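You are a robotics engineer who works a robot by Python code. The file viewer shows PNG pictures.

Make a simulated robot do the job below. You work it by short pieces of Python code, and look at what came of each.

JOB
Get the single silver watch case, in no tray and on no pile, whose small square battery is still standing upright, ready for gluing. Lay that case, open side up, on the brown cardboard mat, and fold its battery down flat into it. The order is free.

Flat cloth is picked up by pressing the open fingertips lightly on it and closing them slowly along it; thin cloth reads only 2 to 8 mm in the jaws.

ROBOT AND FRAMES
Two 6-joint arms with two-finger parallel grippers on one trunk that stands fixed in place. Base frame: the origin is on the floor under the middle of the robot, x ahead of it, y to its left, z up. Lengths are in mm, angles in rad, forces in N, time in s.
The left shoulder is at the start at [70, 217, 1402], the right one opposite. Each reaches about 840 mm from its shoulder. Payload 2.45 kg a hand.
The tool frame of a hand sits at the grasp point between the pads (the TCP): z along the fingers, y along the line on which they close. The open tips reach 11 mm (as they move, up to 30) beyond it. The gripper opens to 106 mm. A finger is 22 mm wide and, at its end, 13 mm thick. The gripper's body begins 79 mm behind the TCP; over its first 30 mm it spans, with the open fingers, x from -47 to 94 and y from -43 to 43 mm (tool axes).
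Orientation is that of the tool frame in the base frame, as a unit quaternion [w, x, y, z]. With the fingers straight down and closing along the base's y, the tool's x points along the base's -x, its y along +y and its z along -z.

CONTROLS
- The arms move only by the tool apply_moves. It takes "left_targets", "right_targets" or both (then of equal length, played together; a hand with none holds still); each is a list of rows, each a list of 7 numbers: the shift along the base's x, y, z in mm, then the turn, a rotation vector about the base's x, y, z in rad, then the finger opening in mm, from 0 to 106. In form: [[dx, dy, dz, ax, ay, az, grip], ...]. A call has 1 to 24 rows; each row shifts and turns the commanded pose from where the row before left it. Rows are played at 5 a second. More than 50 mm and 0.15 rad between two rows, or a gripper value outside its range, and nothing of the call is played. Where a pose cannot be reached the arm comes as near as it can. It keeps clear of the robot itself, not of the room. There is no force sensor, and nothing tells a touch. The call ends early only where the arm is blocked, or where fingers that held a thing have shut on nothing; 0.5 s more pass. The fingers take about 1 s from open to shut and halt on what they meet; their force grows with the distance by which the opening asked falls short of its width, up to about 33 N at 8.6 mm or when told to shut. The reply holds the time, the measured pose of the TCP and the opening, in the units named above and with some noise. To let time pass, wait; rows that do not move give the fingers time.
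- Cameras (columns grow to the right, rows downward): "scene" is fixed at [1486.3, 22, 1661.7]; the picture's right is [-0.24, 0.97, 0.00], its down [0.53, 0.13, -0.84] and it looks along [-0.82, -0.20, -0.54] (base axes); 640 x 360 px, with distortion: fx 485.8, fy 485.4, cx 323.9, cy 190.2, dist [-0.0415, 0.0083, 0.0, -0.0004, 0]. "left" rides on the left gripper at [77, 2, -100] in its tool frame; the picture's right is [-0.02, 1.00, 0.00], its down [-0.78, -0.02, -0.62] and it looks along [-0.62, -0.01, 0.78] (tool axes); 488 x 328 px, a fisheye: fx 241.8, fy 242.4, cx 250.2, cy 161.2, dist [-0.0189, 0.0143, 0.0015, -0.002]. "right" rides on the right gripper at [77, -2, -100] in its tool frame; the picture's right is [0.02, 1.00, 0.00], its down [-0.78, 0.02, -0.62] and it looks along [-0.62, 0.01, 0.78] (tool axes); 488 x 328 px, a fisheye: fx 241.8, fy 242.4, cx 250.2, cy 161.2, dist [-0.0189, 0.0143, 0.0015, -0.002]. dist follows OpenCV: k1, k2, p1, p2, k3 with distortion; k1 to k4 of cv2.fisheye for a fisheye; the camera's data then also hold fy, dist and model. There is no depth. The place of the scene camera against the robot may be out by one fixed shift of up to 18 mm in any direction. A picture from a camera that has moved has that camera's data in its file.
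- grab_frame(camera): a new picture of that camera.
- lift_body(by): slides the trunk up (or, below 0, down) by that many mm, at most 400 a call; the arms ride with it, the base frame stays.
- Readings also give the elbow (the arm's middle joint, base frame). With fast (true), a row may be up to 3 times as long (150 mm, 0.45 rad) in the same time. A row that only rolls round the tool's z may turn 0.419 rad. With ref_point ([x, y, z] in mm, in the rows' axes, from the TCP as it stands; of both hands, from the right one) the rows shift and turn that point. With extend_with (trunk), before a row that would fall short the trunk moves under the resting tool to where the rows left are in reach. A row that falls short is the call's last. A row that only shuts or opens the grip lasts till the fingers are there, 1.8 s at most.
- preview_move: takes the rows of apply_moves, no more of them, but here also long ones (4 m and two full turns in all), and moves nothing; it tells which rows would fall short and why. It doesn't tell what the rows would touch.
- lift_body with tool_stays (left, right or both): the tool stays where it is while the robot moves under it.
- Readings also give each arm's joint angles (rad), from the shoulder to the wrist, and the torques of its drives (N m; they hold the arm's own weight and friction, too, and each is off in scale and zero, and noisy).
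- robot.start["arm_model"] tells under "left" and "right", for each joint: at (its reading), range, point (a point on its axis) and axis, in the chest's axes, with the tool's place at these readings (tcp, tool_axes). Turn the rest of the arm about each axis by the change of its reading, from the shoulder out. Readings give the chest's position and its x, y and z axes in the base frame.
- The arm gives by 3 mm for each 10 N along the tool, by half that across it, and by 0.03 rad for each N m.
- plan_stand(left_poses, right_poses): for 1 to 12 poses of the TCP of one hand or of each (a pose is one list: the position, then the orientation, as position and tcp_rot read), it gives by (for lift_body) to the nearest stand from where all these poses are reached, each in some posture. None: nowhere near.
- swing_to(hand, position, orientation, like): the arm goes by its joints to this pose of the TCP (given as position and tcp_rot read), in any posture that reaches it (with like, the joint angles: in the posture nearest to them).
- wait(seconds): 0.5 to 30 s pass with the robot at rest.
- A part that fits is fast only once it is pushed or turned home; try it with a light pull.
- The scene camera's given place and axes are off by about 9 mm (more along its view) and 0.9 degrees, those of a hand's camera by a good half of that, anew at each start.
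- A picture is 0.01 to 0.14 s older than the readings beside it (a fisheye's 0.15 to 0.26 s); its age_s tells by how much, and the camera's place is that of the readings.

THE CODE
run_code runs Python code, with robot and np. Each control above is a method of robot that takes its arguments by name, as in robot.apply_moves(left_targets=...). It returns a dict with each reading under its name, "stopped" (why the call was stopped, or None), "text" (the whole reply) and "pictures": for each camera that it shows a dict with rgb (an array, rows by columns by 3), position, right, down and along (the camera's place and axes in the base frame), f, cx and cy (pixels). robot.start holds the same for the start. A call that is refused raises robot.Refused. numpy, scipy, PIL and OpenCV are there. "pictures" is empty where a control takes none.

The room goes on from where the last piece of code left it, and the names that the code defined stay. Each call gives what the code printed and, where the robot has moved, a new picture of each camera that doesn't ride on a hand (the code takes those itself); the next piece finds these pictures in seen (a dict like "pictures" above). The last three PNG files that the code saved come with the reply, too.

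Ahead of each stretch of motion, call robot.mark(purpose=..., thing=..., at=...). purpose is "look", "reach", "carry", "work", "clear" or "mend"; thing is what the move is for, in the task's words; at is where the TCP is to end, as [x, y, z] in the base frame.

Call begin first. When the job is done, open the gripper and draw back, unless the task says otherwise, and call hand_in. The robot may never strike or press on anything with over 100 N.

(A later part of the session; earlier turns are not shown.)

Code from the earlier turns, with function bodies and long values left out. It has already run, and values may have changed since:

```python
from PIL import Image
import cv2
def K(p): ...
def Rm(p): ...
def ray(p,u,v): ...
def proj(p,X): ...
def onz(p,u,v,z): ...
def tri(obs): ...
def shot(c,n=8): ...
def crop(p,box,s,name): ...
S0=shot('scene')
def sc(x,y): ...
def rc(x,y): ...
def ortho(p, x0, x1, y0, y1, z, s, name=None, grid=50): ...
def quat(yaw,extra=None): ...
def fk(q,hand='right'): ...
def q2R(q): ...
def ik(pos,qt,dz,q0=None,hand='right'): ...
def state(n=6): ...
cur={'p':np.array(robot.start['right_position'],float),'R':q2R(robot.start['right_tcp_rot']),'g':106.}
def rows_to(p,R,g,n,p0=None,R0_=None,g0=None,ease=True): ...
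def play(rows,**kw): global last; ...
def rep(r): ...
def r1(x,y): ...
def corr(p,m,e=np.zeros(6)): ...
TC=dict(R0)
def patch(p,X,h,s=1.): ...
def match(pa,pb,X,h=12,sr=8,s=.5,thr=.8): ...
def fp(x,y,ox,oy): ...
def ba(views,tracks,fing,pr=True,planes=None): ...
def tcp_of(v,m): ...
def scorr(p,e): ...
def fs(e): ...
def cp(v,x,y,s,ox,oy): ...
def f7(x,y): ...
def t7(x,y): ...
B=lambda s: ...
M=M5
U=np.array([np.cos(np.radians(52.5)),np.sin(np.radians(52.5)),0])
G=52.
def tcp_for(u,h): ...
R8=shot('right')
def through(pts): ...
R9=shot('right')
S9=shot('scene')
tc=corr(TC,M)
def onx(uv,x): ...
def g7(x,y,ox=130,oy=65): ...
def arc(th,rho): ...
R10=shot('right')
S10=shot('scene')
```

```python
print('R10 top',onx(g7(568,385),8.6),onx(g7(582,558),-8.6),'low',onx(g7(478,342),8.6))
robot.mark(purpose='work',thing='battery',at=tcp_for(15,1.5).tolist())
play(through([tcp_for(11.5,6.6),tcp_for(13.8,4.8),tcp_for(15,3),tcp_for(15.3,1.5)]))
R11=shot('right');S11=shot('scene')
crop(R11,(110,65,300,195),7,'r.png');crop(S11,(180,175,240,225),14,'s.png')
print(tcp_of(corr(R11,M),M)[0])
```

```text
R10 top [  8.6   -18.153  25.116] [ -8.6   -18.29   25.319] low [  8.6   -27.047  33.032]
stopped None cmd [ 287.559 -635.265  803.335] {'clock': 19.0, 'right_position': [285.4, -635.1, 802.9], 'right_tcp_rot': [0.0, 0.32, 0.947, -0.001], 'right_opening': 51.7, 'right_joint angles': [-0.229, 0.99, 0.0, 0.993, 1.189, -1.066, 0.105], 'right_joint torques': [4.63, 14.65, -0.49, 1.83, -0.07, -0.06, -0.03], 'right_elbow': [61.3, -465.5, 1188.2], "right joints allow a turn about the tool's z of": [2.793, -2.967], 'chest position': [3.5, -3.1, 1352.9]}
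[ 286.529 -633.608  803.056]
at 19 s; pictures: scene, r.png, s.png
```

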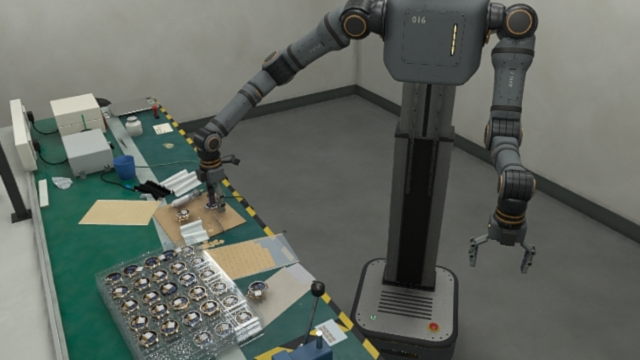

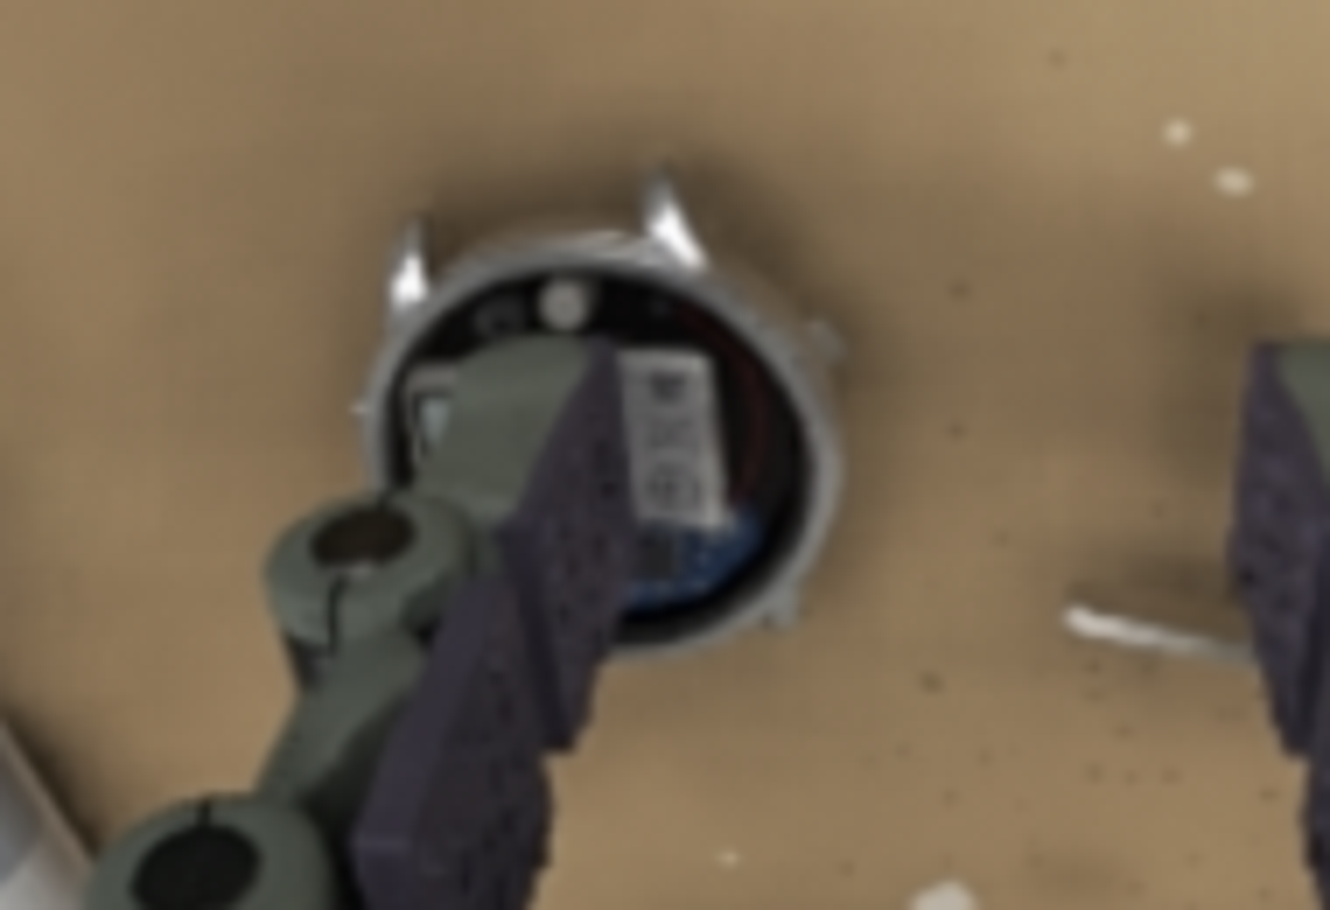

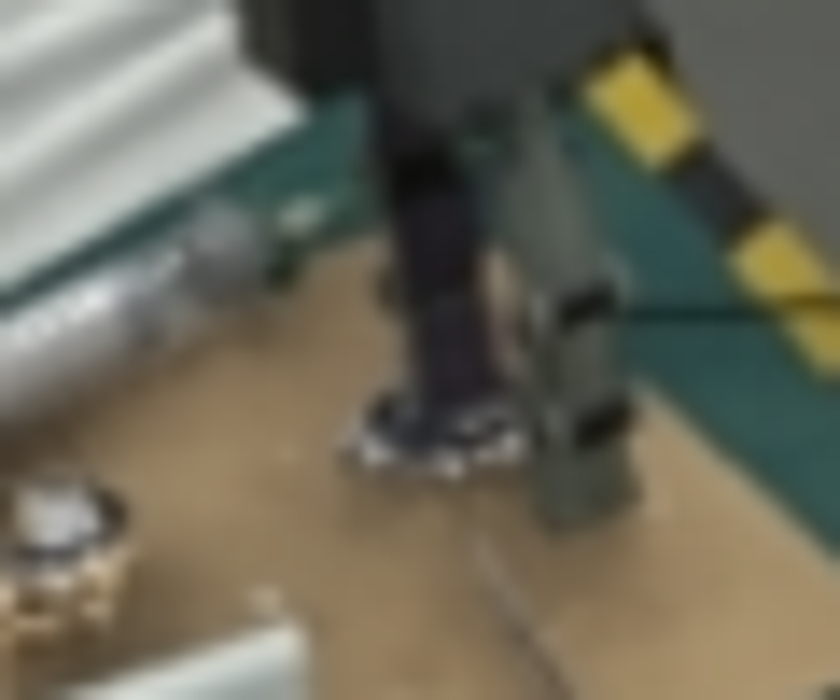

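```python
print('R11',onx(g7(622,348,110),8.6),onx(g7(707,353,110),8.6),onx(g7(640,520,110),-8.6),onx(g7(728,527,110),-8.6))
robot.mark(purpose='work',thing='battery',at=tcp_for(15.3,-0.7).tolist())
play(through([tcp_for(15.3,0.3),tcp_for(15.3,-0.7)]))
R12=shot('right');S12=shot('scene')
crop(R12,(110,65,300,195),7,'r.png')
print(tcp_of(corr(R12,M),M)[0])
```

```text
R11 [  8.6   -26.494  31.898] [  8.6   -18.975  30.708] [ -8.6   -26.528  31.361] [ -8.6   -18.323  30.159]
stopped None cmd [ 287.559 -635.265  801.135] {'clock': 19.7, 'right_position': [286.8, -635.1, 802.8], 'right_tcp_rot': [0.0, 0.32, 0.947, -0.001], 'right_opening': 51.7, 'right_joint angles': [-0.222, 0.984, 0.0, 0.984, 1.183, -1.066, 0.101], 'right_joint torques': [4.27, 14.12, -0.5, 1.68, -0.08, -0.03, -0.1], 'right_elbow': [62.1, -466.7, 1189.8], "right joints allow a turn about the tool's z of": [2.793, -2.967], 'chest position': [2.8, -0.6, 1352.5]}
[ 286.563 -635.32   802.45 ]
at 20 s; pictures: scene, r.png
```

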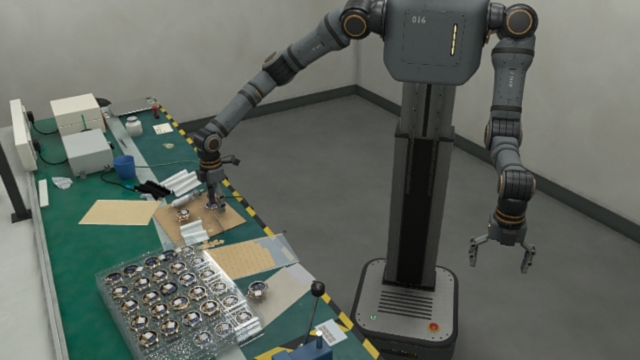

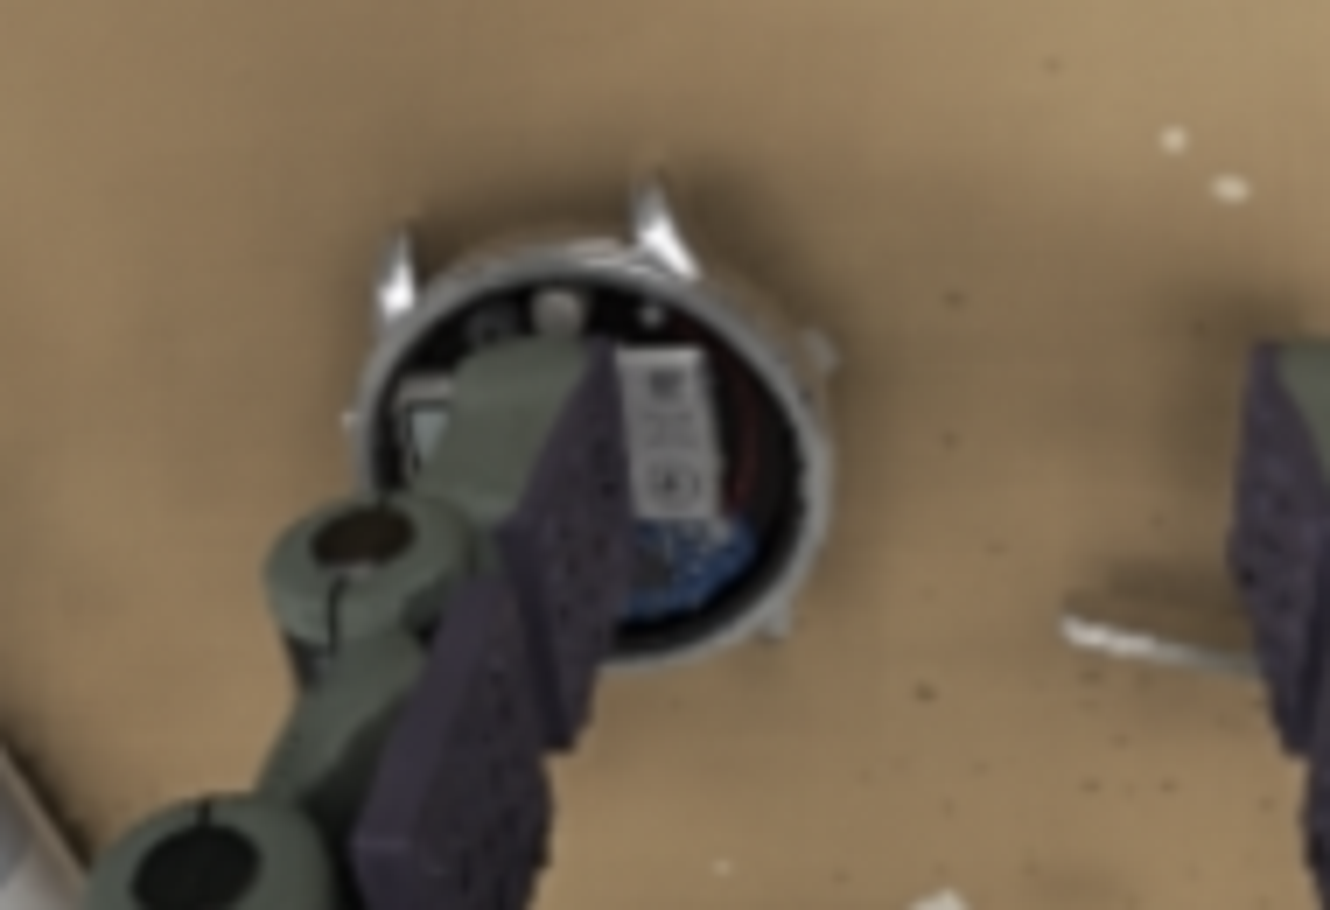

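```python
print('R12',onx(g7(620,350,110),8.6),onx(g7(701,349,110),8.6),onx(g7(638,519,110),-8.6),onx(g7(722,519,110),-8.6))
robot.mark(purpose='work',thing='battery',at=tcp_for(15.3,-2.2).tolist())
play(through([tcp_for(15.3,-2.2)]))
R13=shot('right')
crop(R13,(110,65,300,195),7,'r.png')
print(tcp_of(corr(R13,M),M)[0])
def sh(a,b,box):
    x0,y0,x1,y1=box;A=cv2.cvtColor(a['rgb'],cv2.COLOR_RGB2GRAY).astype(np.float32);B_=cv2.cvtColor(b['rgb'],cv2.COLOR_RGB2GRAY).astype(np.float32)
    w=np.array([[1,0,x0],[0,1,y0]],np.float32);_,w=cv2.findTransformECC(A[y0:y1,x0:x1],B_,w,cv2.MOTION_TRANSLATION,(3,100,1e-6),None,3);return w[:,2]-[x0,y0]
for a,b in [(R11,R12),(R12,R13)]: print(sh(a,b,(270,76,296,100)),sh(a,b,(160,88,215,108)))
```

```text
R12 [  8.6   -26.604  31.537] [  8.6   -19.588  31.452] [ -8.6   -26.74   31.527] [ -8.6   -19.02   31.455]
stopped None cmd [ 287.559 -635.265  799.635] {'clock': 20.1, 'right_position': [286.7, -635.3, 802.3], 'right_tcp_rot': [-0.001, 0.32, 0.947, -0.002], 'right_opening': 51.7, 'right_joint angles': [-0.215, 0.981, 0.0, 0.979, 1.176, -1.068, 0.098], 'right_joint torques': [3.85, 13.17, -0.52, 1.6, 0.04, -0.02, -0.12], 'right_elbow': [67.0, -463.2, 1186.8], "right joints allow a turn about the tool's z of": [2.793, -2.967], 'chest position': [3.0, -1.8, 1351.7]}
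[ 286.318 -634.367  801.11 ]
[-0.475  1.048] [-1.417  1.288]
[0.266 0.297] [-0.184  0.17 ]
at 20 s; pictures: scene, r.png
```

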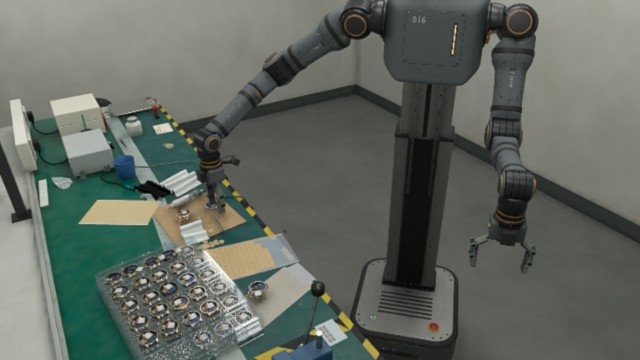

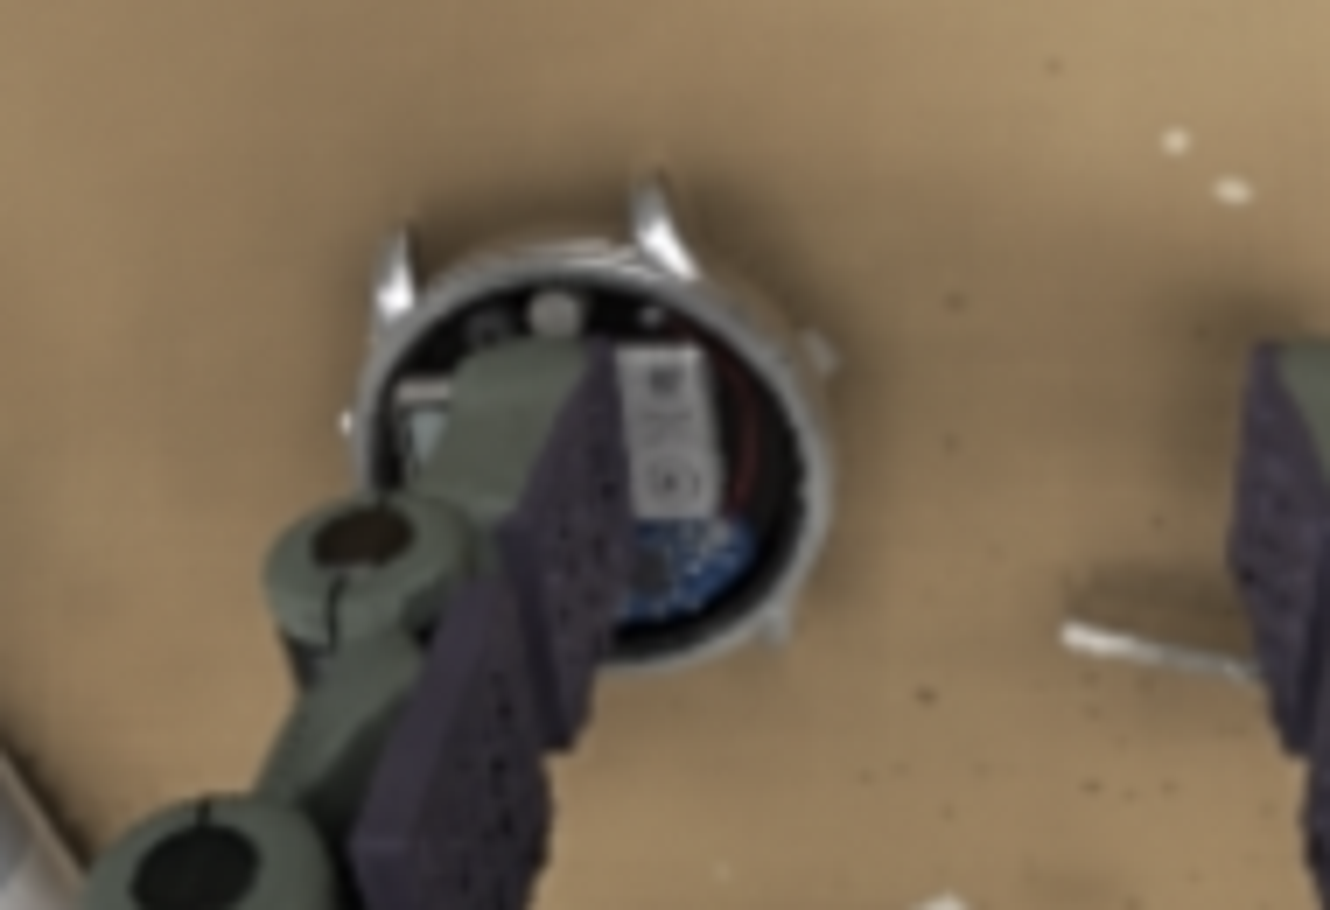

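```python
rows=[[0,0,5,0,0,0,G],[0,0,11,0,0,0,G],[0,0,16,0,0,0,62],[0,0,18,0,0,0,80],[0,0,14,0,0,0,96],[0,0,7,0,0,0,106]]
pv=robot.preview_move(right_targets=[[float(x) for x in r] for r in rows]);print(pv['text']);print(ik(cur['p']+[0,0,71],quat(-37.5),-50))
if 'fall short' not in pv['text']:
    robot.mark(purpose='clear',thing='single silver watch case',at=(cur['p']+[0,0,71]).tolist())
    play(rows)
    R14=shot('right');S14=shot('scene')
    crop(R14,(140,45,300,165),8,'r.png');crop(S14,(140,160,300,310),7,'s.png')
    d=np.abs(S14['rgb'].astype(int)-S0['rgb'].astype(int)).max(2)
    Image.fromarray(np.clip(d*4,0,255).astype(np.uint8)).resize((1280,720)).save('d.png')
```

```text
every row is in reach
(array([-0.563,  1.315,  0.   ,  1.237,  1.537, -0.961,  0.257]), 0.0, array([  55.856, -505.883, 1273.099]))
stopped None cmd [ 287.559 -635.265  870.635] {'clock': 22.4, 'right_position': [286.2, -634.8, 870.8], 'right_tcp_rot': [0.0, 0.32, 0.947, -0.001], 'right_opening': 106.0, 'right_joint angles': [-0.62, 1.358, 0.0, 1.253, 1.59, -0.92, 0.26], 'right_joint torques': [4.58, 12.92, -0.48, -0.73, -0.01, -0.1, -0.07], 'right_elbow': [58.1, -507.9, 1284.2], "right joints allow a turn about the tool's z of": [2.618, -3.142], 'chest position': [4.0, -2.9, 1352.6]}
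at 22 s; pictures: scene, r.png, s.png, d.png
```

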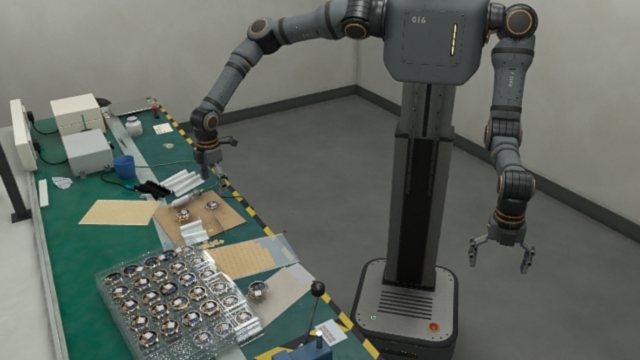

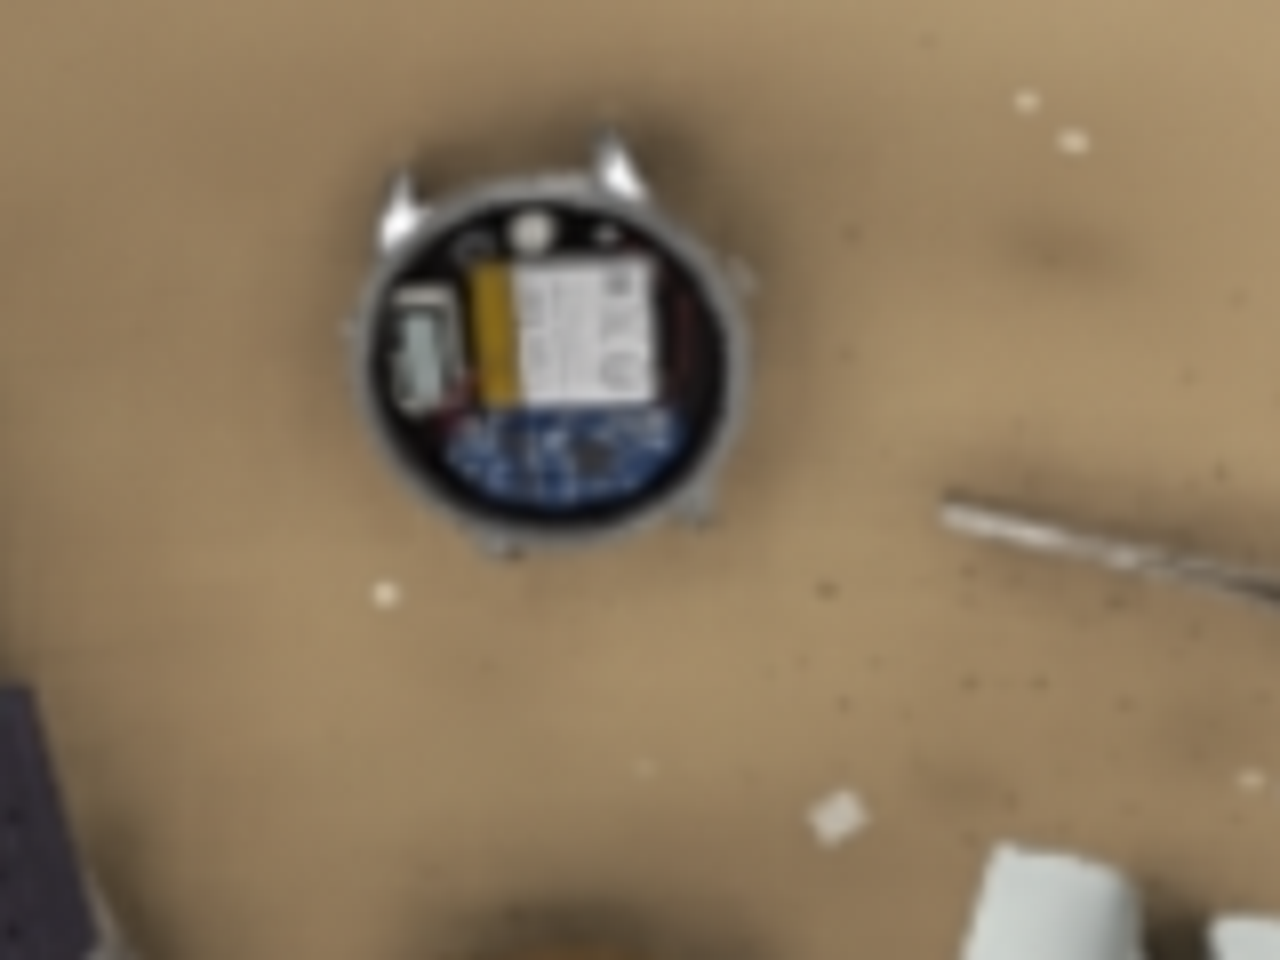

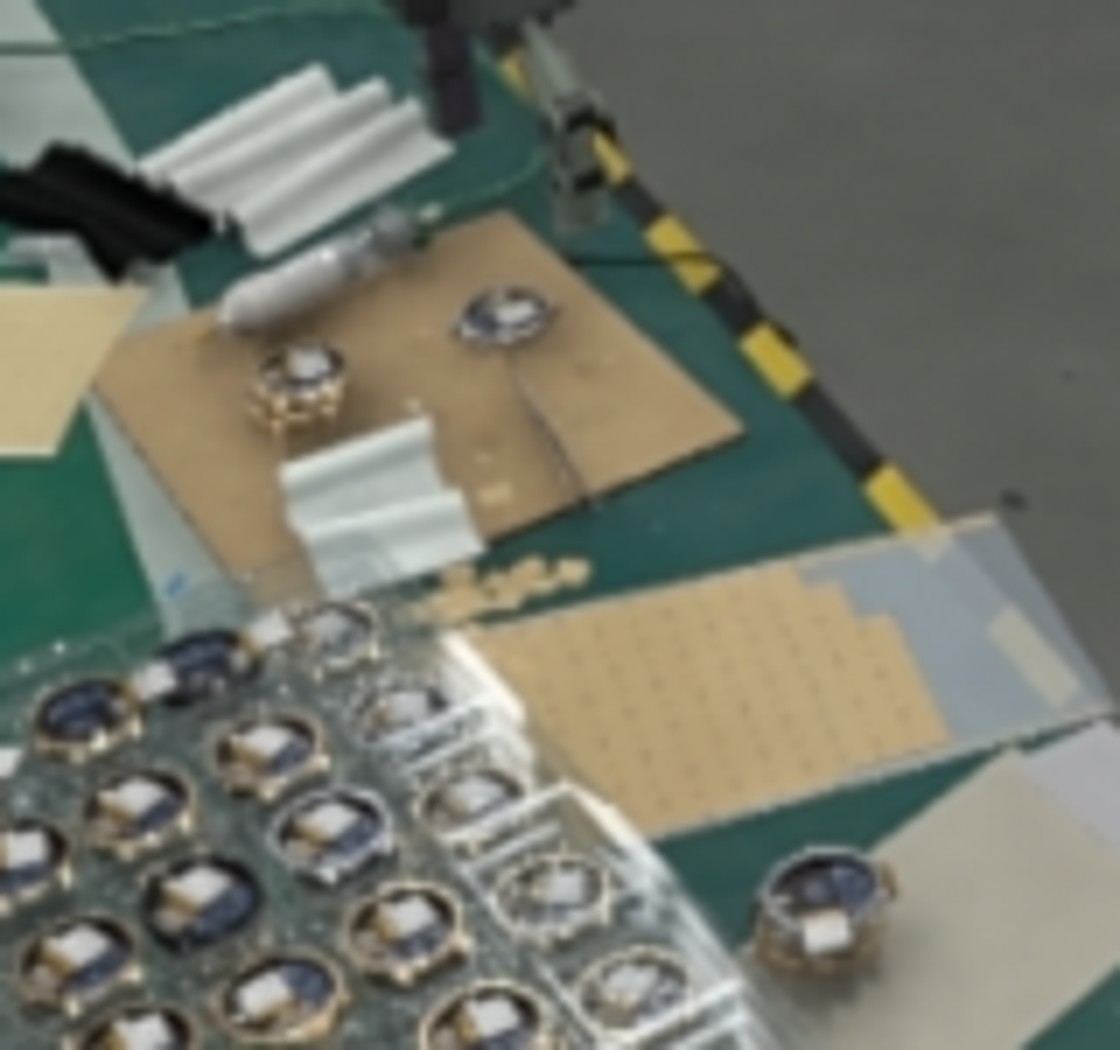

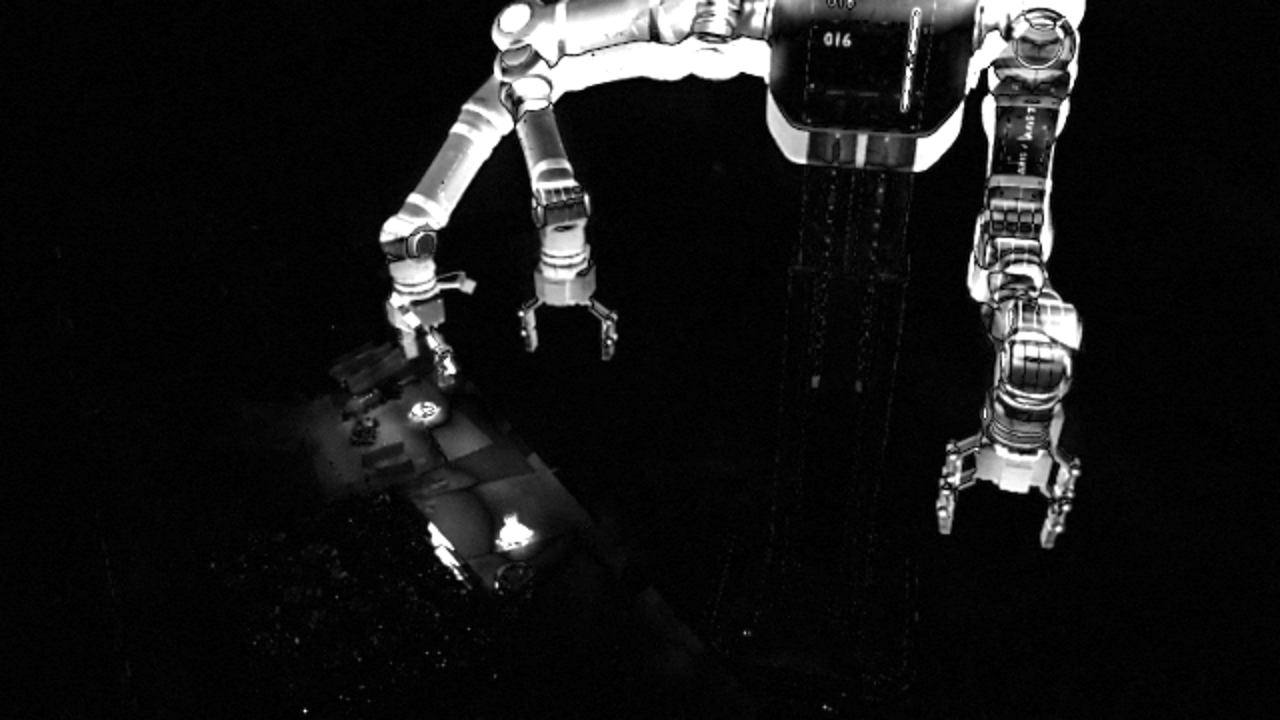

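Request:
hand_in()

```text
Handed in.
```

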